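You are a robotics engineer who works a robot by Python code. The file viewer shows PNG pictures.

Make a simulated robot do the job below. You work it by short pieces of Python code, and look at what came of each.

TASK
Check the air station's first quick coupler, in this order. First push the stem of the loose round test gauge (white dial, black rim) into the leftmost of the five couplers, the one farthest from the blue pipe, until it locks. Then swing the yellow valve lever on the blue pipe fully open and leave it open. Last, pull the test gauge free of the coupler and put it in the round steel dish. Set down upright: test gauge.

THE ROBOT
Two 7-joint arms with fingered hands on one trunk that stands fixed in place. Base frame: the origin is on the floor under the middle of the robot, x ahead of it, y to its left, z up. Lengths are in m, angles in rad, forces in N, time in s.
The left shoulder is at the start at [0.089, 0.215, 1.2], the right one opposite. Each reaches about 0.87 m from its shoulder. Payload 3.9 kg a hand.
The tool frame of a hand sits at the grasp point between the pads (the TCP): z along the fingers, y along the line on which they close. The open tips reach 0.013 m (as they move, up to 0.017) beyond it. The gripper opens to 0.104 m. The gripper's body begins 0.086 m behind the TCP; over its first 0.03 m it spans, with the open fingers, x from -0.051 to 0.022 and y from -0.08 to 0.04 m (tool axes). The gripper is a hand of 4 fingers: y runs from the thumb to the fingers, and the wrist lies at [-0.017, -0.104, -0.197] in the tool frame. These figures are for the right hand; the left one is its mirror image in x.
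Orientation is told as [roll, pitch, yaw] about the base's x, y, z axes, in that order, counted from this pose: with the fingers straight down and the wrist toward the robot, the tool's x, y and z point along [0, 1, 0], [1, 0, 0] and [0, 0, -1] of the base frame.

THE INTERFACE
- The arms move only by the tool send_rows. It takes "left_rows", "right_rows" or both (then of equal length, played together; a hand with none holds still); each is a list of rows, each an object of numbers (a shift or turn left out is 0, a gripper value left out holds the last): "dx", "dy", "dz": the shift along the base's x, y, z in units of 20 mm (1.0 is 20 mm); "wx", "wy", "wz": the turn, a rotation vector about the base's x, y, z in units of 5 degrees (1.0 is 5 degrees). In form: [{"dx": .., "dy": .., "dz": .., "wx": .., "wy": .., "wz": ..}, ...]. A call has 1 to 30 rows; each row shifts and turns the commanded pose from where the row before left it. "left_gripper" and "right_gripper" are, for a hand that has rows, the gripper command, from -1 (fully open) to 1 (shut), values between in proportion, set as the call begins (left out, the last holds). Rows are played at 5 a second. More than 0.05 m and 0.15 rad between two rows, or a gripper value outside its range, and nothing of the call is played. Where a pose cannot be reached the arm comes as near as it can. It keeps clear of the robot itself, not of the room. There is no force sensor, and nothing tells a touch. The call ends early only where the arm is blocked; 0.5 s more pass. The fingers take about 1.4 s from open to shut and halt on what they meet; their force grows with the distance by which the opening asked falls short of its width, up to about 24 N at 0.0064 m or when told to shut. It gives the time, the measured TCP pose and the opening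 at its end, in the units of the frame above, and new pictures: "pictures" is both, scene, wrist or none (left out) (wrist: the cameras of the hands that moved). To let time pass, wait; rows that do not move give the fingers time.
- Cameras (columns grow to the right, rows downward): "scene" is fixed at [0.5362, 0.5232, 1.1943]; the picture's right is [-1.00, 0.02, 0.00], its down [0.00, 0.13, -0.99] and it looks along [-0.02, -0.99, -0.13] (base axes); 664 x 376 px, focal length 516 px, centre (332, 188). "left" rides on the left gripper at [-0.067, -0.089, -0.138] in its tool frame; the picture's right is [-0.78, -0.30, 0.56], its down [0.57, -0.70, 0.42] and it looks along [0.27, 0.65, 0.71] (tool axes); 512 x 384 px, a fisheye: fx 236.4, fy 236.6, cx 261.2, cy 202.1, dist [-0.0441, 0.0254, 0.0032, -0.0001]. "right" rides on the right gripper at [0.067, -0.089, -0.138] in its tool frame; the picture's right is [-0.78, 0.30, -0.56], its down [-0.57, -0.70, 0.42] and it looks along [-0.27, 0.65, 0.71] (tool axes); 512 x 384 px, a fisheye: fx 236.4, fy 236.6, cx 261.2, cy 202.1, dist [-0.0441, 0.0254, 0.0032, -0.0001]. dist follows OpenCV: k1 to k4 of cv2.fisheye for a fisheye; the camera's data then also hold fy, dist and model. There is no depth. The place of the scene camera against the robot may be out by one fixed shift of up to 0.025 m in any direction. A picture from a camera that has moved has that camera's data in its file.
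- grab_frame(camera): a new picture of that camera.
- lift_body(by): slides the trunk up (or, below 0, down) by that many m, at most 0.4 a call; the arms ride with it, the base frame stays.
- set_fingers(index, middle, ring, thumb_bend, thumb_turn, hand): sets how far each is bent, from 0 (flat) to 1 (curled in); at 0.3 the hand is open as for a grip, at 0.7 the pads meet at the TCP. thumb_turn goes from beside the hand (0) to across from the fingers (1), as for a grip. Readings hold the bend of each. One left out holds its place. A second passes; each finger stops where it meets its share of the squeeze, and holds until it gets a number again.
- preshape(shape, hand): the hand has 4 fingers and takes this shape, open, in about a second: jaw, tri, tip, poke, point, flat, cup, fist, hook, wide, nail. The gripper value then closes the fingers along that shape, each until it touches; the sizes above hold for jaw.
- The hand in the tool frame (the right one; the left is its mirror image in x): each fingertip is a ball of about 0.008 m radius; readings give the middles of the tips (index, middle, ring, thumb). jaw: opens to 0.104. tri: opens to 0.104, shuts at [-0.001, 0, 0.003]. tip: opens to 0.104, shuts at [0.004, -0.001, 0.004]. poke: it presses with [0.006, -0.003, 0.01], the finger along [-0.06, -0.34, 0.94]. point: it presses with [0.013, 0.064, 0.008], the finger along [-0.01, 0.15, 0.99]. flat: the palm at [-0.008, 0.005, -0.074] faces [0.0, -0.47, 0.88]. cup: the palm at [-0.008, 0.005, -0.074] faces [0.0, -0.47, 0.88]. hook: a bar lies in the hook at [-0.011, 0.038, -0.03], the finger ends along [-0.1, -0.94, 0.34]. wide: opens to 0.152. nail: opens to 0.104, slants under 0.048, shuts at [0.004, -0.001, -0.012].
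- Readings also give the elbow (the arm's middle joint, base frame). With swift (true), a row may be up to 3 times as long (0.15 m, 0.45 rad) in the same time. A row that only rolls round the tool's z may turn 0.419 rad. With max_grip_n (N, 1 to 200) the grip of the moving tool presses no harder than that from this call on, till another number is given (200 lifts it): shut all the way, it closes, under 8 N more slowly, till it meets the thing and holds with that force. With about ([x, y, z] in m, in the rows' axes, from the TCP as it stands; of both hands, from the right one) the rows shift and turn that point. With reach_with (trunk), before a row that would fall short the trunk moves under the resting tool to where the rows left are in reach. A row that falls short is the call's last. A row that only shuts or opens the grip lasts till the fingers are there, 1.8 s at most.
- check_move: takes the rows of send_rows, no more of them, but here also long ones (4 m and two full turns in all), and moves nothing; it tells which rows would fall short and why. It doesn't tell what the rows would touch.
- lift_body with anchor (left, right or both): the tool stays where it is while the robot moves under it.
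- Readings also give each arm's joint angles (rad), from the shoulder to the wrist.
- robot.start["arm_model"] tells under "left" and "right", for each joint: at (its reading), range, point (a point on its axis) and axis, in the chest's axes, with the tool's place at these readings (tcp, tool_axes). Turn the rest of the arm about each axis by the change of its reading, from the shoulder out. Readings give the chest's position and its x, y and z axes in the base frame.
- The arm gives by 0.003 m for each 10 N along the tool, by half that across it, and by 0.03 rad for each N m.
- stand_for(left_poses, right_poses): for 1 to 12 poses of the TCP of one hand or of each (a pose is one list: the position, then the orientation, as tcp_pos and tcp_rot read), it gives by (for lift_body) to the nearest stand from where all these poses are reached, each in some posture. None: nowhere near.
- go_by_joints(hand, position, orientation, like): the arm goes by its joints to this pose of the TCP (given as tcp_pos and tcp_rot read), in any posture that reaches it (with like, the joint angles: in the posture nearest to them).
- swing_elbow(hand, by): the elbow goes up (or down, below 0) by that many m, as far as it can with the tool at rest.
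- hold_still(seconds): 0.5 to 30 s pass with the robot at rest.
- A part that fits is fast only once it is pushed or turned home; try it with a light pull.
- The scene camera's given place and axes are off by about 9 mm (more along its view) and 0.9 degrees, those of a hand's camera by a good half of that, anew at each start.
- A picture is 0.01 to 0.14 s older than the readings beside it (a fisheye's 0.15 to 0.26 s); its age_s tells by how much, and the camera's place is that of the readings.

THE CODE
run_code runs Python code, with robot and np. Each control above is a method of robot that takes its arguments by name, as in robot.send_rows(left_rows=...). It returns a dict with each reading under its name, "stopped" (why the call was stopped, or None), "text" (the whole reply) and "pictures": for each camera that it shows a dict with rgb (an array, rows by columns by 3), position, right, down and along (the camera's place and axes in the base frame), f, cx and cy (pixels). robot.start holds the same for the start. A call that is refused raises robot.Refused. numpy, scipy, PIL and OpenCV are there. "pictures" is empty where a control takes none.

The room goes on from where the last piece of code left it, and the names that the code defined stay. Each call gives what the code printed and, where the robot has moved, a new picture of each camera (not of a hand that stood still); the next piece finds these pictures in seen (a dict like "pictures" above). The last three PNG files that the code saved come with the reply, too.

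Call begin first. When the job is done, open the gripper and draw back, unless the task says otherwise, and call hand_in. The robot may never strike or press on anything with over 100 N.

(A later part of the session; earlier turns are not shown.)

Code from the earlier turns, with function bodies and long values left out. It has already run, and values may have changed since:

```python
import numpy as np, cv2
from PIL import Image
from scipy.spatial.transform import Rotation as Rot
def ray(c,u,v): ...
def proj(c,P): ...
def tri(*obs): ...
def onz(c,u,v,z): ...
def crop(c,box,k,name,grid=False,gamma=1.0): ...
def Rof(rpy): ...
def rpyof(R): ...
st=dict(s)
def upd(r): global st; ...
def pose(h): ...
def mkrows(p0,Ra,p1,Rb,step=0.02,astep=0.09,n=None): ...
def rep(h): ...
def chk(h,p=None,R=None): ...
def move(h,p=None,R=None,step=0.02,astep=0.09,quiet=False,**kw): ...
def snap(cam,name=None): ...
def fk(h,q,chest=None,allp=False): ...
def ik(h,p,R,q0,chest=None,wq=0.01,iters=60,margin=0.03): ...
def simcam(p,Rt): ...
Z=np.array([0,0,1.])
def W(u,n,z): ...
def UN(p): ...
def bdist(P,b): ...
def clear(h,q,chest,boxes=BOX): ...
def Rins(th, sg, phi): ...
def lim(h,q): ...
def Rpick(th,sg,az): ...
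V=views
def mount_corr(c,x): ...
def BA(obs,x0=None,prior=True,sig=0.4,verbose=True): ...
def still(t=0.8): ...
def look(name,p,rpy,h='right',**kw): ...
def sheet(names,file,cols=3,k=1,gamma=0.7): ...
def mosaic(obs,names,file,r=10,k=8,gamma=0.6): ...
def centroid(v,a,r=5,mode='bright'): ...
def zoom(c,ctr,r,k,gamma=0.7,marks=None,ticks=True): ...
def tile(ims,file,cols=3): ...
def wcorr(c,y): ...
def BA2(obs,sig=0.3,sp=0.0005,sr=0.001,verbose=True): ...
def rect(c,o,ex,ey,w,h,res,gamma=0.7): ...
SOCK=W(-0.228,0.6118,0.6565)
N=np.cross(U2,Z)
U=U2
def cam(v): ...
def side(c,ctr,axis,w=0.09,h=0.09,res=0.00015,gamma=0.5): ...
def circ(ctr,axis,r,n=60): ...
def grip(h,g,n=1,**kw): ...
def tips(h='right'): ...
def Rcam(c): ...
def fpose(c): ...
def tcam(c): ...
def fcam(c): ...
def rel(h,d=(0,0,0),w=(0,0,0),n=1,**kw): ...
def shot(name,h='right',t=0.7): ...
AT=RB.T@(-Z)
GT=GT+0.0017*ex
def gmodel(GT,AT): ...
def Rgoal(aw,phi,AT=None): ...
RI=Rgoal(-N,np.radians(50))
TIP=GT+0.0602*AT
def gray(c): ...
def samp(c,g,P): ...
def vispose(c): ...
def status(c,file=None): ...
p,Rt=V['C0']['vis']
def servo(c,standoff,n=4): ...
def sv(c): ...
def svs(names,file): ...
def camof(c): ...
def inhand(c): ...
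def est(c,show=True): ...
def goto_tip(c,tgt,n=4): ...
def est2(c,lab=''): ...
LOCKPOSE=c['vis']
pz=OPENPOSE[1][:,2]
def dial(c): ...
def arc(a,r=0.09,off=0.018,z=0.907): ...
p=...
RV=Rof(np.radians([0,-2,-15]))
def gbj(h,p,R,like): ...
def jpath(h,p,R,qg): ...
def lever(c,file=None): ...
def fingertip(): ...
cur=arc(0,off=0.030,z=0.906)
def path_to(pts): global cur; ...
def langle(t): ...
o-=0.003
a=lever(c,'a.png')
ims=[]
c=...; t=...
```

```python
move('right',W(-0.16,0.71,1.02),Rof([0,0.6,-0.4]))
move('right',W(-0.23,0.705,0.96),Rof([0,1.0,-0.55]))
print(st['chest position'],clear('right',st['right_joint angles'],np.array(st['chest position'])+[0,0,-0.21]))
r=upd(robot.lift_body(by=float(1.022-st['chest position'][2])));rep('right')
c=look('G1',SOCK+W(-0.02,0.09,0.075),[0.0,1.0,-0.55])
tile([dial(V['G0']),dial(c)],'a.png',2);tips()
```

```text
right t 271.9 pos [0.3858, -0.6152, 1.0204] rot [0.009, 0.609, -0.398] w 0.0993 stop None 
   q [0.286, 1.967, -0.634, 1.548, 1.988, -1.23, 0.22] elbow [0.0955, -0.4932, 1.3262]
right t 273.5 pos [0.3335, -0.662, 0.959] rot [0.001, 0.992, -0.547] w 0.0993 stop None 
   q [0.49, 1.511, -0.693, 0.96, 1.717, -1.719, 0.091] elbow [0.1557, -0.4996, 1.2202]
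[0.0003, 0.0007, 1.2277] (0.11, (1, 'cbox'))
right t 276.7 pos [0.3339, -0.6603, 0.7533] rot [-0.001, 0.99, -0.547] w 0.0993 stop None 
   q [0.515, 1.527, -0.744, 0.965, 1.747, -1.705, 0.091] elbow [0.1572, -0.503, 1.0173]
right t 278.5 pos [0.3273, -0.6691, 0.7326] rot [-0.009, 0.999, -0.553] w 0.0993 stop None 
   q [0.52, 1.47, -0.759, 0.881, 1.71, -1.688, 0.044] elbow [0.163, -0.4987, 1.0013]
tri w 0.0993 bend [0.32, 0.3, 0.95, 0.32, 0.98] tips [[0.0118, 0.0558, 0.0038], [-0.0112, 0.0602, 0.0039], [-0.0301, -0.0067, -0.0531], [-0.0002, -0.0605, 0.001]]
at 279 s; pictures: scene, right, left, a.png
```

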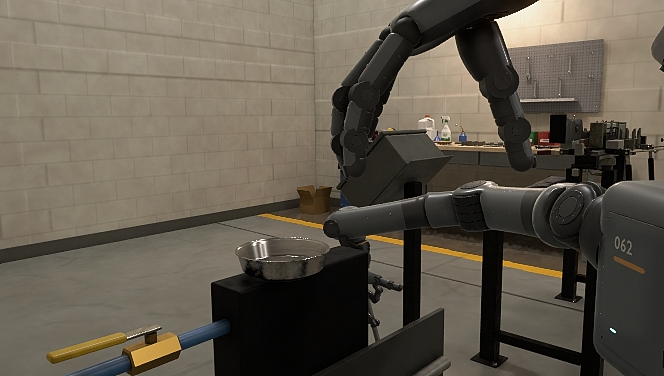

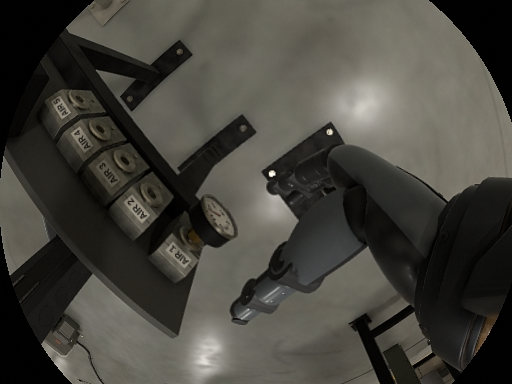

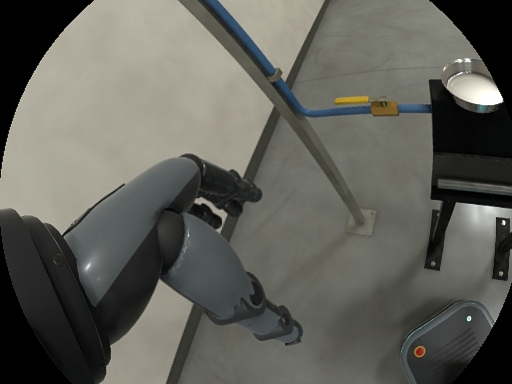

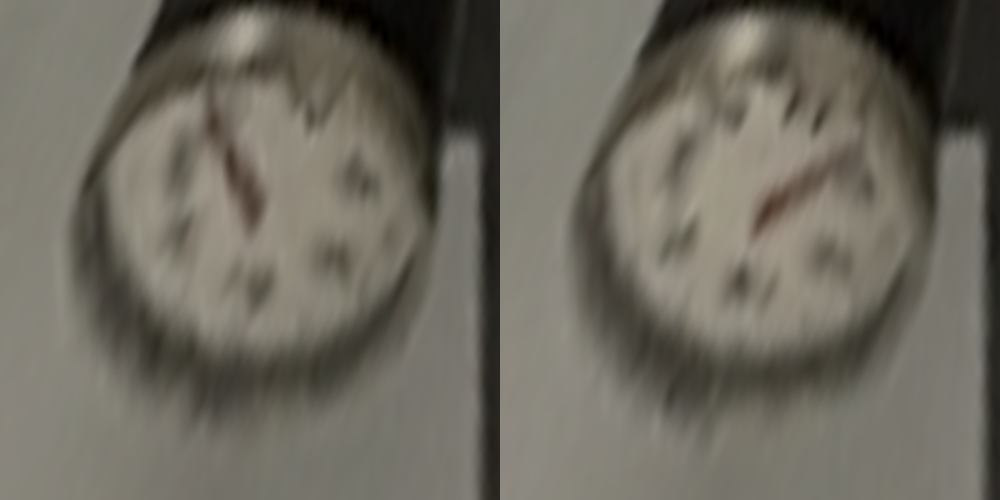

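```python
c2=shot('G2',t=2.0)
grip('right',-0.7,3)
pl,Rl=LOCKPOSE;pl=pl+W(0.0003,-0.0002,0.0002)
move('right',SOCK+W(0.0,0.09,0.085),RI)
move('right',pl-0.035*pz+0.01*N,RI,quiet=True)
c=look('J0',pl-0.012*pz,RI,step=0.01);est2(c,'pre');tips()
p,Rt=c['vis'];rel('right',pl-p,Rot.from_matrix(RI@Rt.T).as_rotvec(),n=4)
c=shot('J1');est2(c,'at')
tile([dial(V['G1']),dial(c2)],'a.png',2)
svs(['E9','E10','J1'],'b.png')
```

```text
right t 287.1 pos [0.3394, -0.6563, 0.7399] rot [0.538, 0.876, 0.804] w 0.0926 stop None 
   q [0.585, 1.408, -0.744, 0.958, 1.637, -1.812, -0.782] elbow [0.1785, -0.4943, 0.9918]
right t 290.4 pos [0.3122, -0.6112, 0.665] rot [0.521, 0.876, 0.779] w 0.0926 stop None 
   q [0.37, 1.487, -0.771, 1.257, 1.752, -1.58, -0.618] elbow [0.142, -0.5033, 0.9924]
Traceback (most recent call last):
  File "code71", line 7, in <module>
    c=look('J0',pl-0.012*pz,RI,step=0.01);est2(c,'pre');tips()
                                          ~~~~^^^^^^^^^
  File "code48", line 8, in est2
    print(lab,'hand (nominal tip) mm',(UN(p+Rt@TIP-SOCK)*1000).round(1),'case back edge mm',round((y-226)*0.15,2),'thumb',c['tips'][3])
                                                                                                                          ~^^^^^^^^
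KeyError: 'tips'
at 291 s; pictures: scene, right
```

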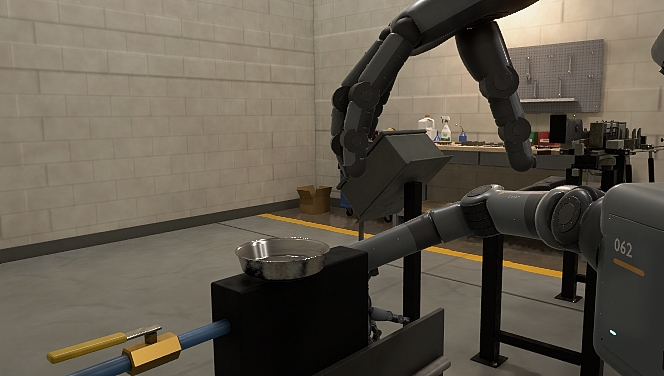

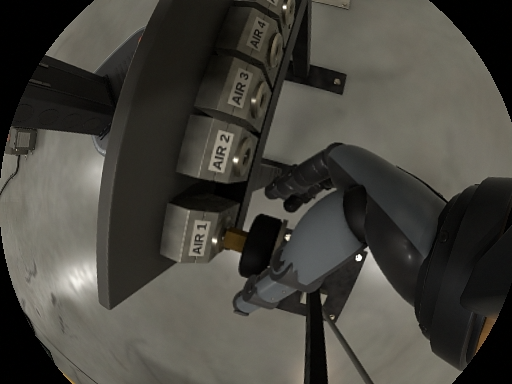

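```python
c=shot('J0');est2(c,'pre');tips()
p,Rt=c['vis'];rel('right',pl-p,Rot.from_matrix(RI@Rt.T).as_rotvec(),n=4)
c=shot('J1');est2(c,'at')
tile([dial(V['G1']),dial(V['G2'])],'a.png',2)
svs(['E9','E10','J1'],'b.png')
```

```text
pre hand (nominal tip) mm [ 7.8 -9.1  7.5] case back edge mm 2.5 thumb [-0.0001 -0.0533  0.003 ]
tri w 0.0919 bend [0.34, 0.36, 0.95, 0.34, 0.98] tips [[0.0113, 0.0514, 0.005], [-0.011, 0.0516, 0.0033], [-0.0301, -0.0067, -0.0531], [-0.0001, -0.0533, 0.003]]
at hand (nominal tip) mm [  0.4 -12.2   2.2] case back edge mm 0.81 thumb [-0.0001 -0.0533  0.003 ]
at 296 s; pictures: scene, right, a.png, b.png
```

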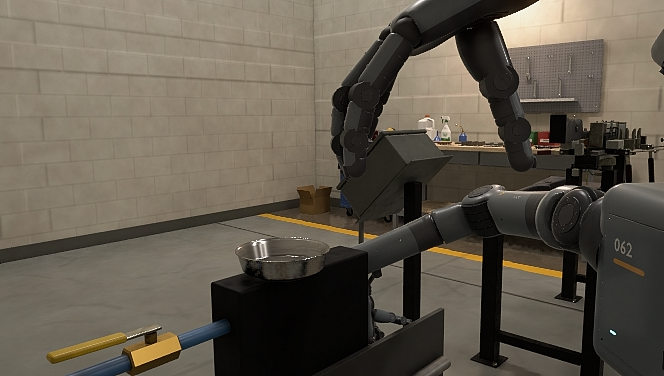

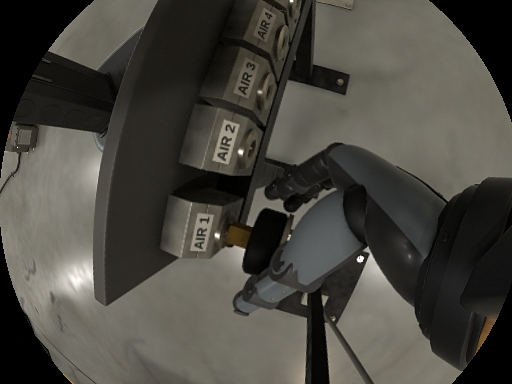

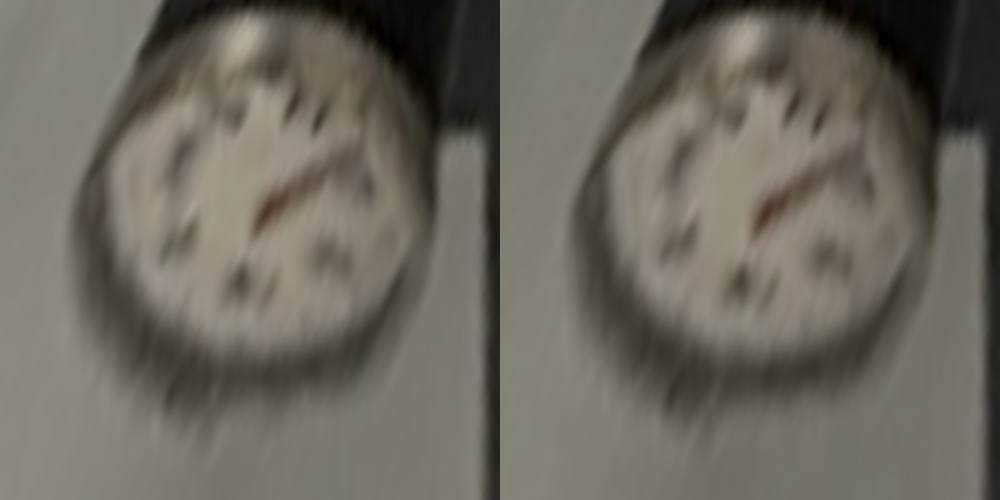

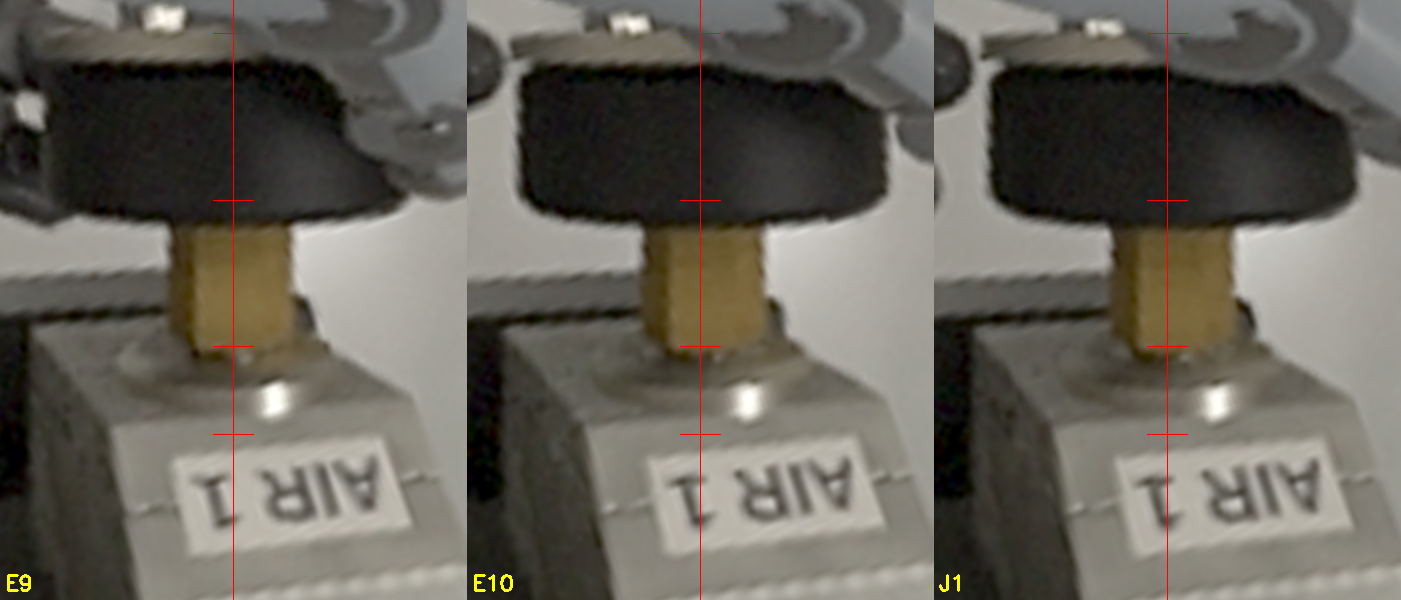

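```python
rel('right',W(-0.001,-0.0018,-0.0007),n=2)
c=shot('J2');est2(c,'open')
grip('right',-0.2,3);grip('right',1.0,6,max_grip_n=200)
c=shot('J3');est2(c,'closed');tips()
names=['J3']
for i in range(5):
    rel('right',0.002*N,n=2);c=shot(f'K{i}',t=0.5);est2(c,f'pull {2*i+2}');names.append(f'K{i}')
    p,Rt=c['vis']
    if UN(p+Rt@TIP-SOCK)[1]>-0.008:break
svs(['J3']+names[-3:],'b.png');tips()
```

```text
open hand (nominal tip) mm [ -1.1 -13.4   0.9] case back edge mm -0.11 thumb [-0.0001 -0.0533  0.003 ]
closed hand (nominal tip) mm [ -1.4 -13.6   1.1] case back edge mm -0.34 thumb [ 0.0005 -0.0332  0.0037]
tri w 0.0451 bend [0.51, 0.52, 1.0, 0.55, 1.0] tips [[0.0101, 0.0322, 0.0045], [-0.0114, 0.0319, 0.0036], [-0.0298, -0.0055, -0.0631], [0.0005, -0.0332, 0.0037]]
pull 2 hand (nominal tip) mm [ -1.5 -13.3   1.2] case back edge mm 0.0 thumb [ 0.0005 -0.0332  0.0037]
pull 4 hand (nominal tip) mm [ -1.7 -13.    1.2] case back edge mm 0.35 thumb [ 0.0005 -0.0332  0.0037]
pull 6 hand (nominal tip) mm [ -1.8 -12.6   1.4] case back edge mm 0.8 thumb [ 0.0006 -0.033   0.0032]
pull 8 hand (nominal tip) mm [ -1.8 -12.3   1.3] case back edge mm 1.25 thumb [ 0.0006 -0.033   0.0032]
pull 10 hand (nominal tip) mm [-1.  -3.4  1. ] case back edge mm -0.81 thumb [-0.0007 -0.0331  0.0024]
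tri w 0.0447 bend [0.51, 0.52, 1.0, 0.58, 1.0] tips [[0.0101, 0.0322, 0.0045], [-0.0114, 0.0319, 0.0036], [-0.0301, -0.0035, -0.0641], [-0.0007, -0.0331, 0.0024]]
at 313 s; pictures: scene, right, b.png
```

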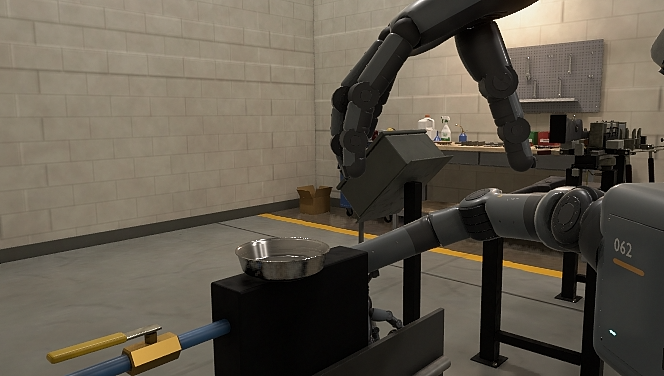

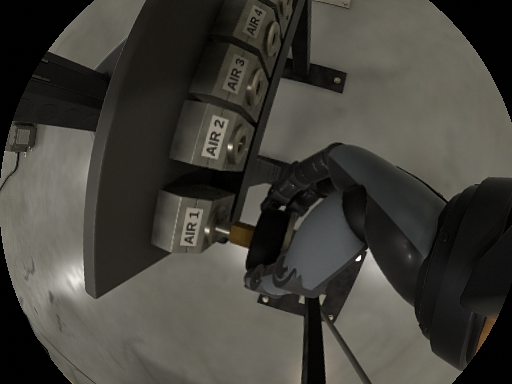

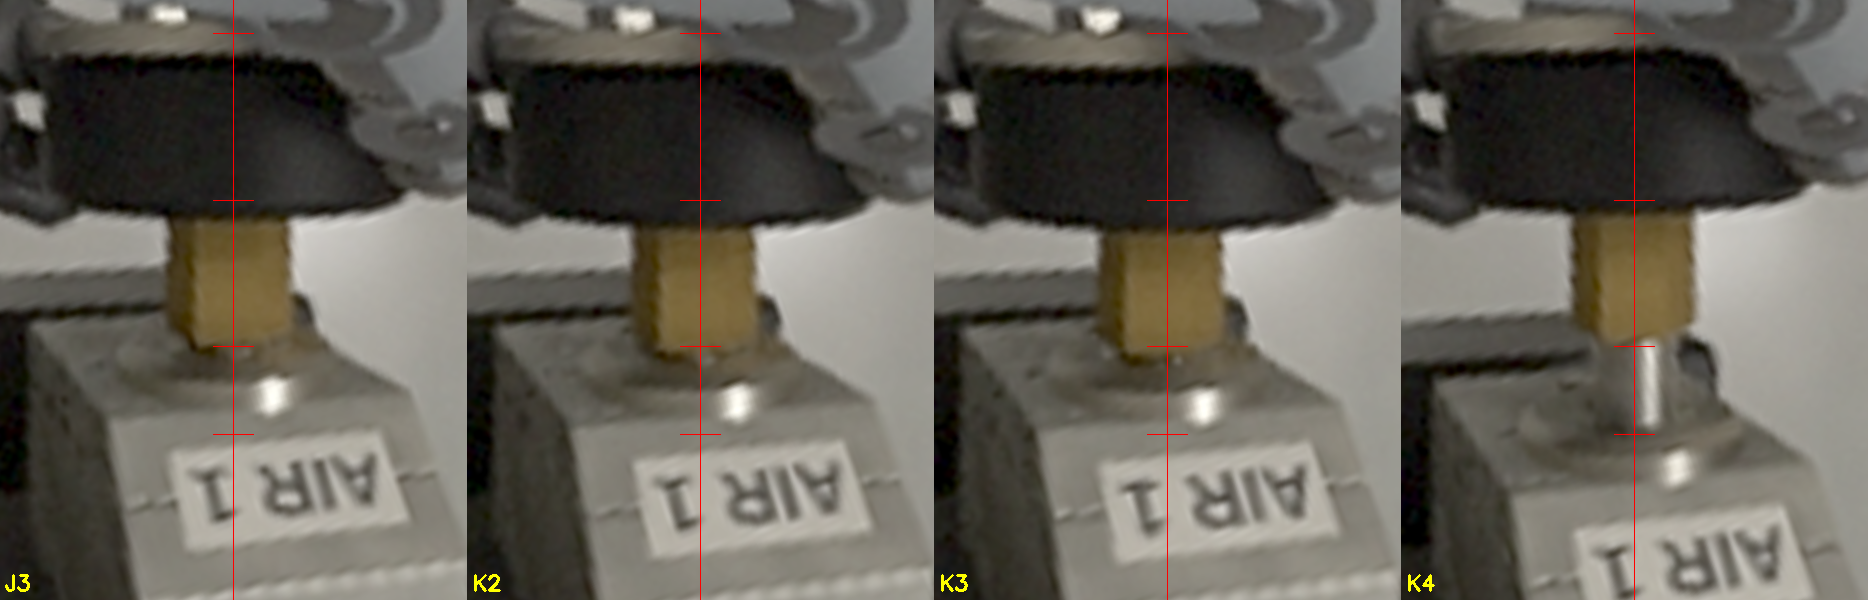

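```python
rel('right',0.009*N,n=3);rel('right',0.024*N,n=3)
c=shot('K5');print(inhand(c));tips()
move('right',W(-0.20,0.69,0.72),RI,step=0.015)
r=upd(robot.lift_body(by=0.20));rep('right');print(st['chest position'])
svs(['B4','C6a','K5'],'b.png')
```

```text
(np.float64(-0.0003785714336476061), np.float64(-0.000959293503714079))
tri w 0.0447 bend [0.51, 0.52, 1.0, 0.59, 1.0] tips [[0.0101, 0.0322, 0.0045], [-0.0114, 0.0319, 0.0036], [-0.0301, -0.0035, -0.0641], [-0.0007, -0.0331, 0.0024]]
right t 319.9 pos [0.3449, -0.63, 0.7201] rot [0.52, 0.873, 0.79] w 0.0447 stop None 
   q [0.524, 1.44, -0.745, 1.101, 1.691, -1.745, -0.681] elbow [0.1679, -0.4971, 0.9944]
right t 323.0 pos [0.3446, -0.6289, 0.9179] rot [0.524, 0.872, 0.793] w 0.0447 stop None 
   q [0.527, 1.429, -0.75, 1.091, 1.686, -1.742, -0.684] elbow [0.1722, -0.4946, 1.192]
[-0.0004, 0.0003, 1.2222]
at 323 s; pictures: scene, right, left, b.png
```

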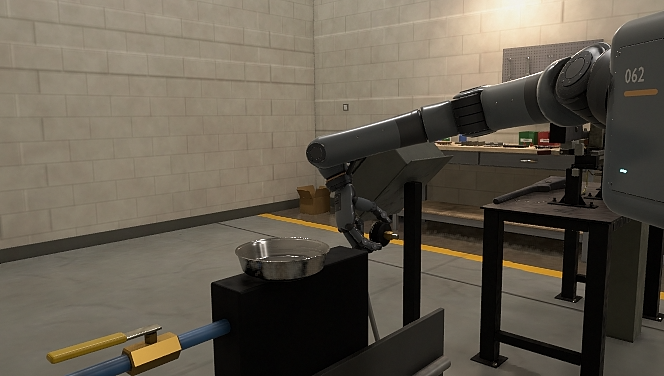

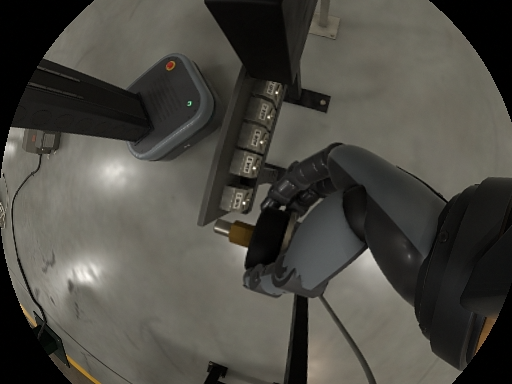

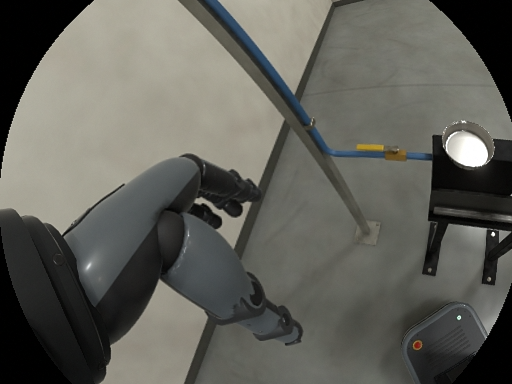

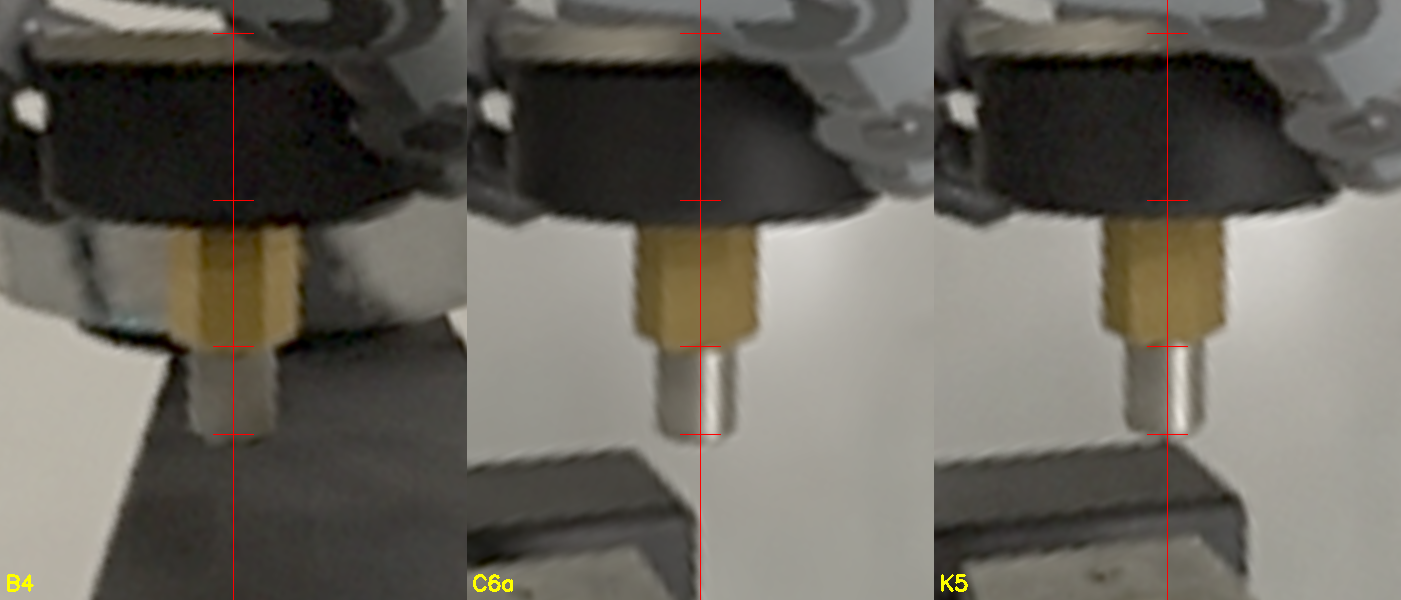

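```python
RD=Rpick(np.radians(60),1,np.radians(20))
# make the measured stem direction exactly vertical
v=RD@AT;RD=Rot.from_rotvec(np.cross(v,-Z)).as_matrix()@RD;print(RD@AT)
rv=Rot.from_matrix(RD@RI.T).as_rotvec();Rm=Rot.from_rotvec(rv*0.4).as_matrix()@RI
move('right',W(-0.16,0.68,1.04),Rm,astep=0.07)
print(clear('right',st['right_joint angles'],st['chest position']))
PL=W(0.194,0.600,0.938)
r=chk('right',W(0.06,0.63,1.08),RD)
q=np.array(st['right_joint angles'])
for P in (W(0.06,0.63,1.08),PL-RD@TIP+[0,0,0.08],PL-RD@TIP):
    q,e=ik('right',P,RD,q);print(q.round(2),e,clear('right',q,st['chest position']))
```

```text
[-0.  0. -1.]
right t 328.3 pos [0.3648, -0.596, 1.0406] rot [-0.037, 0.32, 1.087] w 0.0447 stop None 
   q [0.307, 2.21, -0.744, 1.655, 2.55, -1.14, -1.518] elbow [0.0734, -0.4674, 1.383]
(0.167, (1, 'cbox'))
every row is in reach
right fingertips at the last pose, as now bent (base frame): [[0.476, -0.375, 1.07], [0.486, -0.371, 1.088], [0.451, -0.422, 1.139], [0.502, -0.435, 1.08]]
[ 2.13  2.19 -2.28  1.84  2.83 -1.07 -2.72] 3.441642321569729e-05 (0.165, (3, 'block'))
[ 2.39  1.96 -2.54  2.04  2.83 -0.65 -2.59] 0.029014274063286626 (0.126, (2, 'dish'))
[ 2.24  1.93 -2.54  2.1   2.83 -0.52 -2.69] 0.06435168478649783 (0.076, (2, 'dish'))
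at 329 s; pictures: scene, right
```

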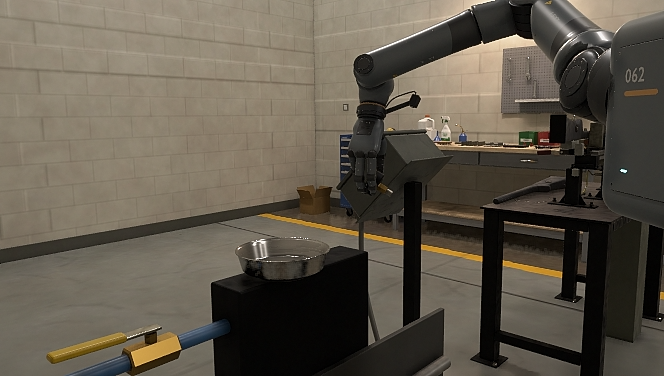

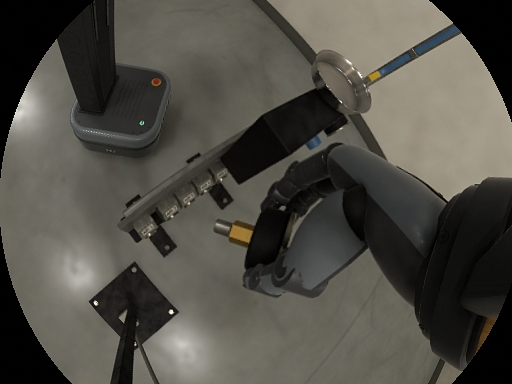

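```python
P1=W(0.03,0.64,1.11)
qg,e=ik('right',P1,RD,[-0.1,1.05,0.4,1.95,2.1,-1.3,-2.2]);print(qg.round(2),e,fk('right',qg,None,True)[2][3])
q=qg
for P in (PL-RD@TIP+[0,0,0.08],PL-RD@TIP):
    q,e=ik('right',P,RD,q);print(q.round(2),e,clear('right',q,st['chest position']))
d_,c_,z_=jpath('right',P1,RD,qg)
if d_<0.15 and c_>0.1 and z_>1.02: gbj('right',P1,RD,qg)
```

```text
[-0.26  1.1   0.72  1.86  2.23 -1.46 -2.18] 1.9845615640358506e-06 [ 0.0366 -0.4898  1.11  ]
[-0.    1.16  0.2   2.02  2.04 -1.03 -2.04] 5.338910682571124e-05 (0.11, (2, 'dish'))
[-0.04  1.06  0.09  1.96  1.98 -0.99 -2.2 ] 4.125297713930023e-07 (0.031, (2, 'dish'))
dev 0.096 clear 0.137 zmin 1.007
at 329 s; pictures: none, as the robot has not moved
```

```python
r=upd(robot.lift_body(by=0.05));rep('right')
P1=W(0.03,0.64,1.15)
qg,e=ik('right',P1,RD,qg);print(qg.round(2),e)
d_,c_,z_=jpath('right',P1,RD,qg)
if d_<0.15 and c_>0.1 and z_>1.04:
    gbj('right',P1,RD,qg)
    c=look('M0',PL-RD@TIP+[0,0,0.07],RD,step=0.015)
    print(clear('right',st['right_joint angles'],st['chest position']),inhand(c));tips()
    svs(['B4','K5','M0'],'b.png')
    crop(snap('scene'),(220,130,380,300),6,'a.png',gamma=0.7)
```

```text
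right t 331.8 pos [0.366, -0.5969, 1.0909] rot [-0.033, 0.322, 1.086] w 0.0447 stop None 
   q [0.302, 2.21, -0.74, 1.649, 2.55, -1.143, -1.518] elbow [0.0747, -0.4675, 1.4322]
[-0.27  1.08  0.71  1.86  2.22 -1.45 -2.2 ] 6.944575817914886e-07
dev 0.091 clear 0.176 zmin 1.055
Traceback (most recent call last):
  File "code77", line 7, in <module>
    gbj('right',P1,RD,qg)
    ~~~^^^^^^^^^^^^^^^^^^
  File "code61", line 3, in gbj
    r=upd(robot.go_by_joints(hand=h,position=[float(v) for v in p],orientation=[float(v) for v in rpyof(R)],like=[float(v) for v in like]));rep(h);return r
          ~~~~~~~~~~~~~~~~~~^^^^^^^^^^^^^^^^^^^^^^^^^^^^^^^^^^^^^^^^^^^^^^^^^^^^^^^^^^^^^^^^^^^^^^^^^^^^^^^^^^^^^^^^^^^^^^^^^^^^^^^^^^^^^^
Refused: it found no way there; nothing moved
at 332 s; pictures: scene, right, left
```

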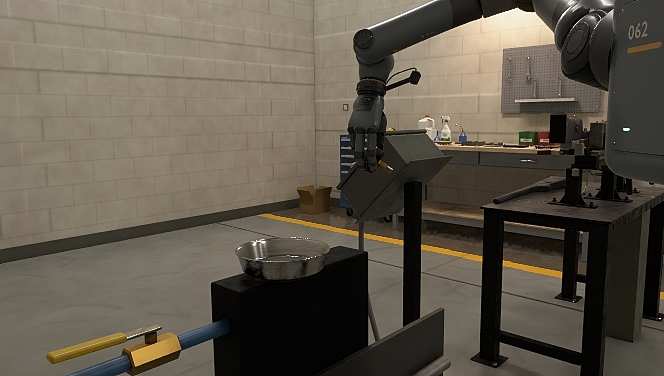

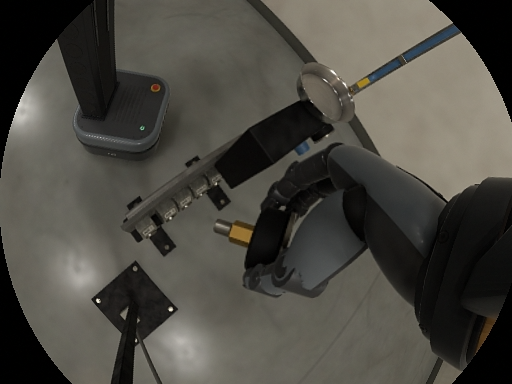

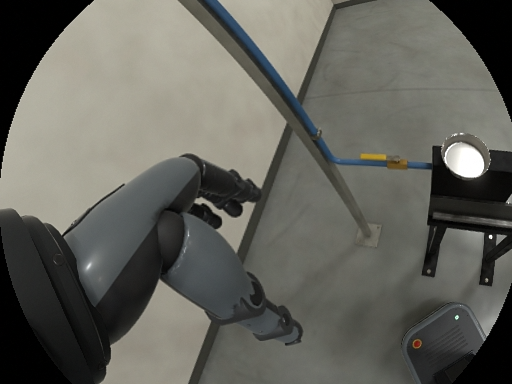

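```python
p0,Ra=pose('right');q=np.array(st['right_joint angles']);man_=[]
prev=None
for i in range(26):
    t,Rt,pts,axs=fk('right',q,None,True);J=np.r_[np.cross(axs,t-pts).T,0.3*axs.T];nv=np.linalg.svd(J)[2][-1]
    if prev is None: nv*=np.sign(nv[2])
    else: nv*=np.sign(nv@prev)
    prev=nv;q,e=ik('right',p0,Ra,q+0.15*nv);man_.append(q)
    if i%2:print(i,q.round(2),round(e,4),fk('right',q,None,True)[2][3])
```

```text
1 [ 0.08  2.26 -0.6   1.62  2.66 -1.11 -1.58] 0.0 [ 0.0888 -0.4565  1.4469]
3 [-0.12  2.34 -0.5   1.58  2.81 -1.09 -1.68] 0.0 [ 0.1077 -0.4424  1.4611]
5 [-0.14  2.35 -0.49  1.57  2.83 -1.08 -1.69] 0.0 [ 0.1105 -0.4403  1.4629]
7 [-0.14  2.35 -0.49  1.57  2.83 -1.08 -1.69] 0.0 [ 0.1105 -0.4403  1.4629]
9 [-0.14  2.35 -0.49  1.57  2.83 -1.08 -1.69] 0.0 [ 0.1105 -0.4403  1.4629]
11 [-0.14  2.35 -0.49  1.57  2.83 -1.08 -1.69] 0.0 [ 0.1105 -0.4403  1.4629]
13 [-0.14  2.35 -0.49  1.57  2.83 -1.08 -1.69] 0.0 [ 0.1105 -0.4403  1.4629]
15 [-0.14  2.35 -0.49  1.57  2.83 -1.08 -1.69] 0.0 [ 0.1105 -0.4403  1.4629]
17 [-0.14  2.35 -0.49  1.57  2.83 -1.08 -1.69] 0.0 [ 0.1105 -0.4403  1.4629]
19 [-0.14  2.35 -0.49  1.57  2.83 -1.08 -1.69] 0.0 [ 0.1105 -0.4403  1.4629]
21 [-0.14  2.35 -0.49  1.57  2.83 -1.08 -1.69] 0.0 [ 0.1105 -0.4403  1.4629]
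23 [-0.14  2.35 -0.49  1.57  2.83 -1.08 -1.69] 0.0 [ 0.1105 -0.4403  1.4629]
25 [-0.14  2.35 -0.49  1.57  2.83 -1.08 -1.69] 0.0 [ 0.1105 -0.4403  1.4629]
at 332 s; pictures: none, as the robot has not moved
```

```python
qa=np.array(st['right_joint angles'])
for t in (0.25,0.5,0.75,1.0):
    q=qa+(qg-qa)*t;p,Rt=fk('right',q);print(t,UN(p),'tip',UN(p+Rt@TIP),clear('right',q,st['chest position']))
    try: gbj('right',p,Rt,q)
    except robot.Refused as e: print('refused',e);break
```

```text
0.25 [-0.0297  0.6507  1.0558] tip [-0.0571  0.6265  1.0255] (0.192, (2, 'block'))
right t 335.2 pos [0.439, -0.4821, 1.0562] rot [-0.108, 0.111, 1.52] w 0.0446 stop None 
   q [0.309, 1.925, -0.522, 1.707, 2.459, -1.23, -1.682] elbow [0.1009, -0.4946, 1.3666]
0.5 [0.0565 0.6183 1.0657] tip [0.0337 0.6035 1.0267] (0.175, (2, 'dish'))
right t 336.8 pos [0.4774, -0.3992, 1.0658] rot [-0.378, -0.04, 1.815] w 0.0446 stop None 
   q [-0.01, 1.63, 0.021, 1.765, 2.363, -1.304, -1.848] elbow [0.0984, -0.5102, 1.2894]
0.75 [0.0816 0.6169 1.1087] tip [0.0713 0.6099 1.0628] (0.2, (2, 'dish'))
right t 338.0 pos [0.4932, -0.3809, 1.1081] rot [-0.728, -0.074, 1.968] w 0.0447 stop None 
   q [-0.14, 1.415, 0.337, 1.796, 2.356, -1.358, -2.054] elbow [0.0781, -0.5097, 1.2305]
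1.0 [0.0306 0.6404 1.1439] tip [0.0331 0.6425 1.0965] (0.191, (1, 'cbox'))
right t 339.3 pos [0.4742, -0.4324, 1.1434] rot [-1.052, 0.004, 1.917] w 0.0447 stop None 
   q [-0.333, 1.152, 0.698, 1.847, 2.288, -1.395, -2.253] elbow [0.0249, -0.4951, 1.1693]
at 339 s; pictures: scene, right
```

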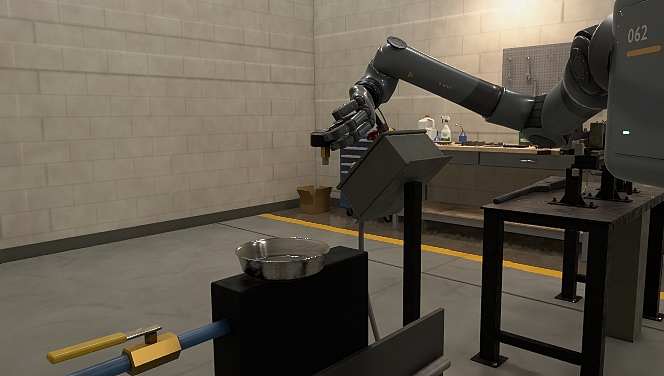

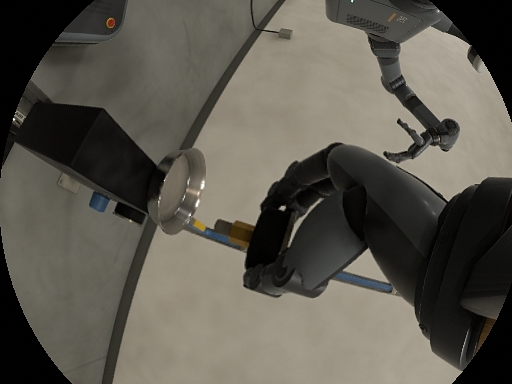

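```python
c=look('M0',PL-RD@TIP+[0,0,0.085],RD,step=0.015)
print(clear('right',st['right_joint angles'],st['chest position']),inhand(c),fpose(c)[1]@AT);tips()
fr=[snap('scene')]
for i in range(5): still(0.5);fr.append(snap('scene'))
Sa=dict(fr[0]);Sa['rgb']=np.mean([f['rgb'] for f in fr],0)
svs(['B4','K5','M0'],'b.png')
tile([zoom(Sa,(278,185),35,12,0.6),zoom(V['S0'],(340,238),35,12,0.6)],'a.png',2)
```

```text
right t 345.2 pos [0.5555, -0.2912, 1.072] rot [-1.052, 0.005, 1.917] w 0.0443 stop None 
   q [-0.04, 1.15, 0.141, 1.997, 2.049, -0.976, -2.138] elbow [0.0893, -0.4899, 1.1545]
(0.116, (2, 'dish')) (np.float64(0.00040766262925263555), np.float64(-0.0010160447560941662)) [ 0.0013 -0.0008 -1.    ]
tri w 0.0443 bend [0.51, 0.52, 1.0, 0.59, 1.0] tips [[0.0101, 0.0322, 0.0045], [-0.0114, 0.0319, 0.0036], [-0.0301, -0.0035, -0.0641], [-0.0013, -0.0326, 0.0033]]
at 349 s; pictures: scene, right, b.png, a.png
```

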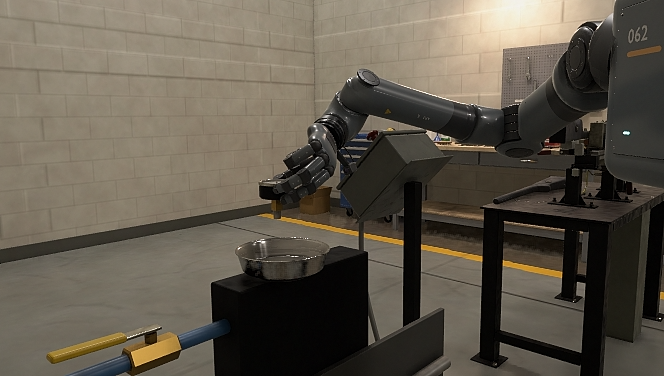

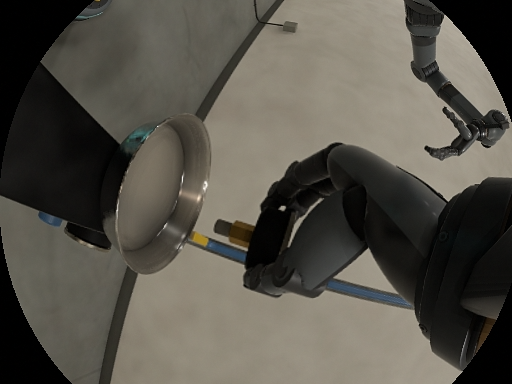

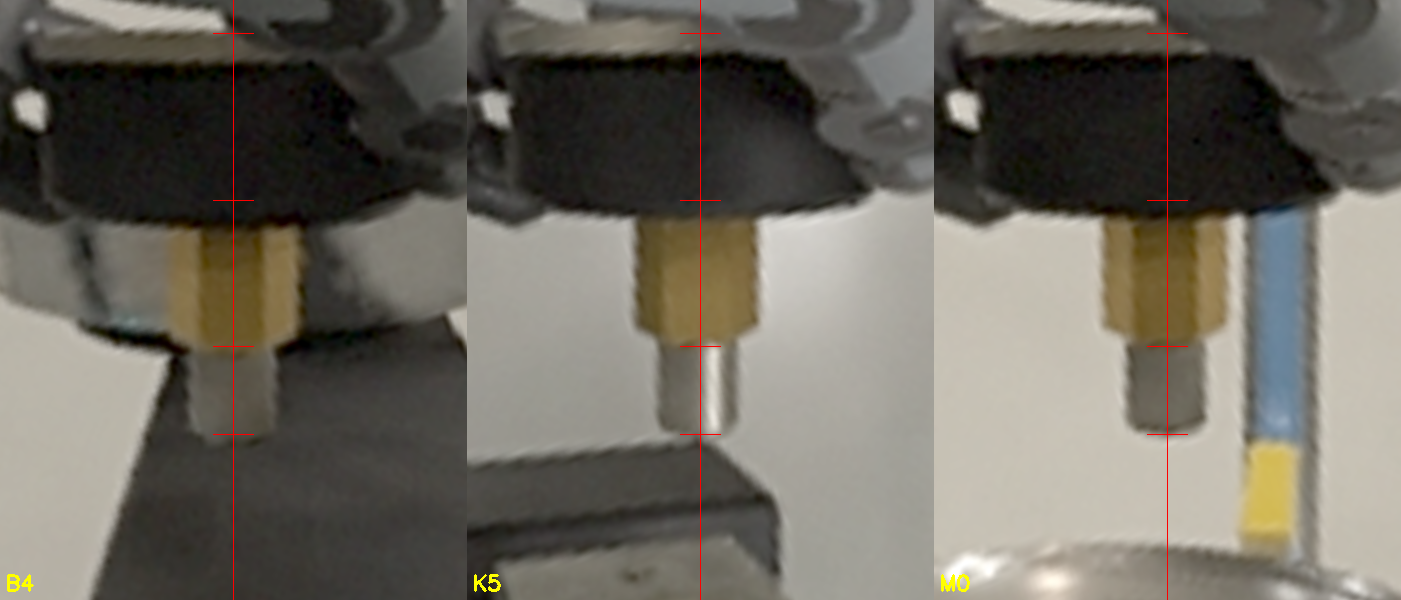

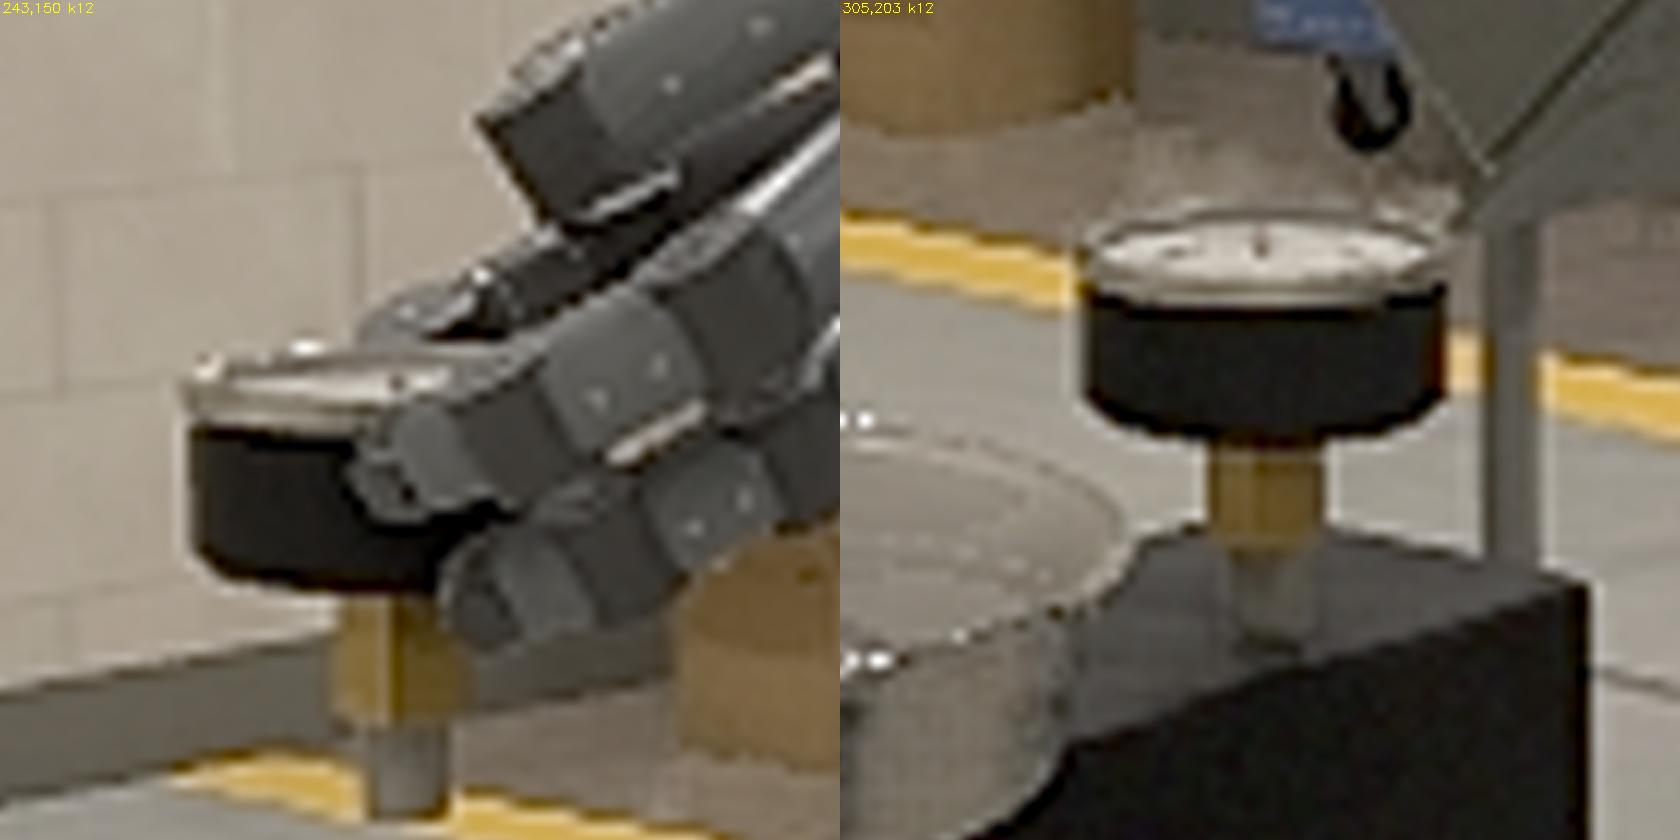

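```python
LA=V['LA'];p,Rt=LA['pose'];MPL=Rt.T@(LA['position']-p);MRL=Rt.T@Rcam(LA)
def simL(p,Rt):
    d=dict(LA);d['position']=p+Rt@MPL;d['right'],d['down'],d['along']=(Rt@MRL).T;return d
rep('left');print(st['chest position'])
for rpy in ([0,-20,-15],[0,-25,-30],[-20,-20,0],[-25,-25,-10]):
    RL=Rof(np.radians(rpy));pc=W(0.21,0.36,1.14);p=pc-RL@MPL
    q,e=ik('left',p,RL,st['left_joint angles'])
    print(rpy,UN(p),proj(simL(p,RL),[PL,PL+[0,0,0.13]]).round().ravel(),q.round(2),round(e,4),clear('left',q,st['chest position']),fk('left',q,None,True)[2][3])
```

```text
left t 348.9 pos [0.4183, 0.1666, 1.4054] rot [0.001, -0.001, -0.001] w 0.0967 stop None 
   q [1.876, 1.525, -0.904, 1.862, -1.396, 1.775, -2.311] elbow [0.2002, 0.4518, 1.4238]
[-0.0008, 0.0004, 1.2677]
[0, -20, -15] [0.3336 0.4384 1.0412] [436. 161. 399.  62.] [ 1.49  0.72 -1.41  1.91 -2.59  1.19 -1.63] 0.0 (0.169, (2, 'dish')) [0.3648 0.3107 1.2951]
[0, -25, -30] [0.3112 0.4756 1.0529] [404. 193. 358. 104.] [ 1.44  0.72 -1.37  1.86 -2.65  0.93 -1.8 ] 0.0 (0.156, (2, 'dish')) [0.3638 0.314  1.2818]
[-20, -20, 0] [0.3173 0.4435 1.0273] [428. 217. 429. 113.] [ 1.39  0.72 -1.4   1.96 -2.74  1.17 -1.25] 0.0 (0.159, (2, 'dish')) [0.3611 0.3201 1.2672]
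[-25, -25, -10] [0.2959 0.4764 1.0387] [390. 244. 386. 144.] [ 1.81  0.63 -1.81  1.91 -2.83  0.87 -0.8 ] 0.0021 (0.143, (2, 'dish')) [0.3655 0.2626 1.3687]
at 349 s; pictures: none, as the robot has not moved
```

```python
RL=Rof(np.radians([0,-23,-22]));pL=W(0.21,0.36,1.14)-RL@MPL
r=chk('left',pL+[0,0,0.1],RL)
move('left',pL+[0,0,0.1],RL);print(clear('left',st['left_joint angles'],st['chest position']))
c=look('N0',pL,RL,h='left');print(clear('left',st['left_joint angles'],st['chest position']))
pR,RR=fpose(V['M0'])
def lview(c,ctr,w=0.09,h=0.1):
    t=side(c,ctr,Z,w=w,h=h,res=0.000125,gamma=0.6)
    for x in range(t.shape[1]//2-80,t.shape[1]//2+81,40): t[::4,x]=(255,0,0)
    return t
Image.fromarray(lview(c,pR+RR@(GT+0.03*AT))).save('a.png')
```

```text
every row is in reach
left fingertips at the last pose, as now bent (base frame): [[0.601, -0.126, 1.17], [0.61, -0.106, 1.169], [0.618, -0.083, 1.172], [0.503, -0.074, 1.125]]
left t 355.8 pos [0.5522, -0.0945, 1.1477] rot [-0.005, -0.397, -0.378] w 0.0967 stop None 
   q [1.595, 0.81, -1.269, 1.915, -2.382, 1.121, -1.84] elbow [0.356, 0.3236, 1.3396]
(0.248, (2, 'dish'))
left t 358.3 pos [0.5521, -0.0949, 1.0477] rot [0.001, -0.407, -0.389] w 0.0967 stop None 
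   q [1.454, 0.726, -1.388, 1.908, -2.649, 1.077, -1.702] elbow [0.3647, 0.3119, 1.2872]
(0.164, (2, 'dish'))
at 359 s; pictures: scene, left, a.png
```

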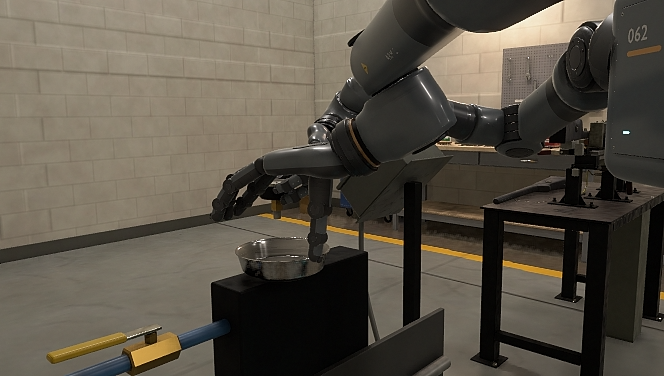

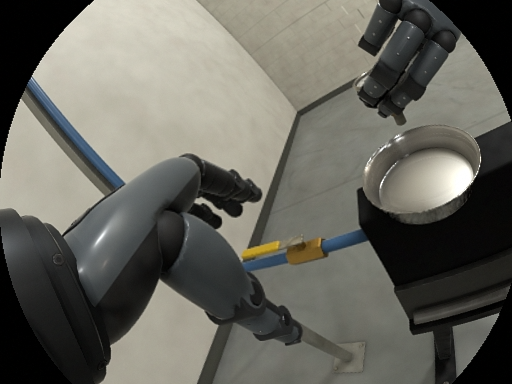

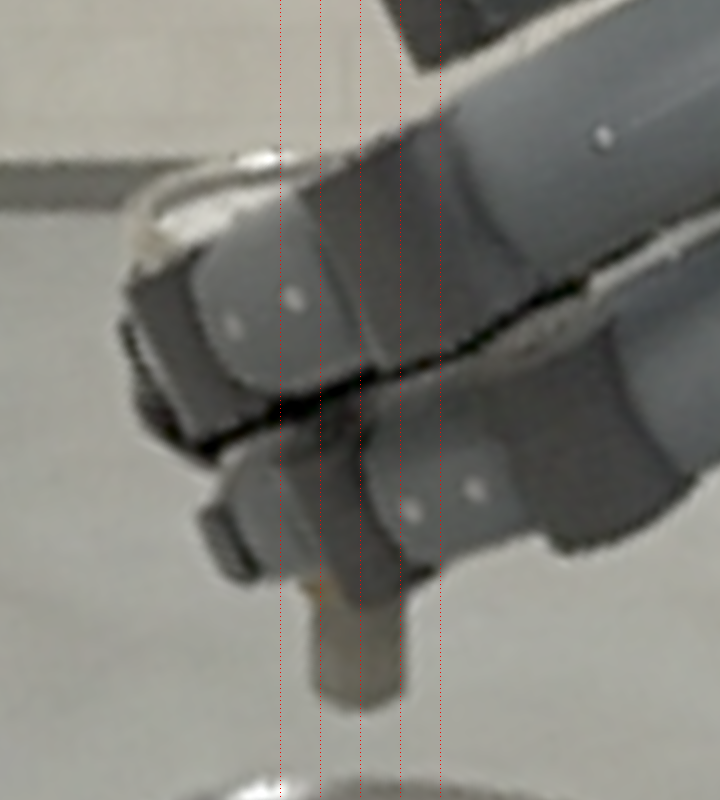

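```python
def edge(c):
    t=side(tcam(c),GT+0.04*AT,-AT,w=0.07,h=0.09,res=0.00015,gamma=1.0).astype(float)
    Y=(t[...,0]-t[...,2])[:,175:292].mean(1);seg=Y[190:250];lo,hi=seg[:8].mean(),seg[-8:].mean()
    y=190+np.sum(np.clip((hi-seg)/(hi-lo),0,1))
    g=t.mean(2)[:,90:220].mean(1);seg=g[40:75];lo,hi=seg[:5].mean(),seg[-5:].mean();y2=40+np.sum(np.clip((hi-seg)/(hi-lo),0,1))
    return round(float(y*0.15),2),round(float(y2*0.15),2)
def obs2(name):
    c=shot(name,t=0.6);l=snap('left',name+'L');p,Rt=fpose(c);tp=p+Rt@TIP
    print(name,'tip',UN(tp),'axis',UN(Rt@AT)[:2],'edge',edge(c),'thumb',c['tips'][3]);return c,l,tp
move('right',PL-RD@TIP+[0,0,0.03],RD,step=0.012,quiet=True)
move('right',PL-RD@TIP+[0,0,0.007],RD,step=0.005)
print(clear('right',st['right_joint angles'],st['chest position']))
c,l,tp=obs2('P0');print(edge(V['M0']))
Image.fromarray(lview(l,PL+[0,0,0.035],0.16,0.12)).save('a.png')
Image.fromarray(zoom(c,(280,250),100,4,0.6)).save('b.png')
```

```text
right t 363.6 pos [0.5563, -0.287, 0.9944] rot [-1.058, 0.013, 1.918] w 0.0443 stop None 
   q [-0.044, 1.058, 0.009, 1.915, 1.997, -0.93, -2.293] elbow [0.0891, -0.4702, 1.1241]
(0.041, (2, 'dish'))
P0 tip [0.195  0.5987 0.9475] axis [0.0034 0.0101] edge (32.36, 6.89) thumb [-0.001  -0.0324  0.0029]
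(33.27, 7.85)
at 365 s; pictures: scene, right, a.png, b.png
```

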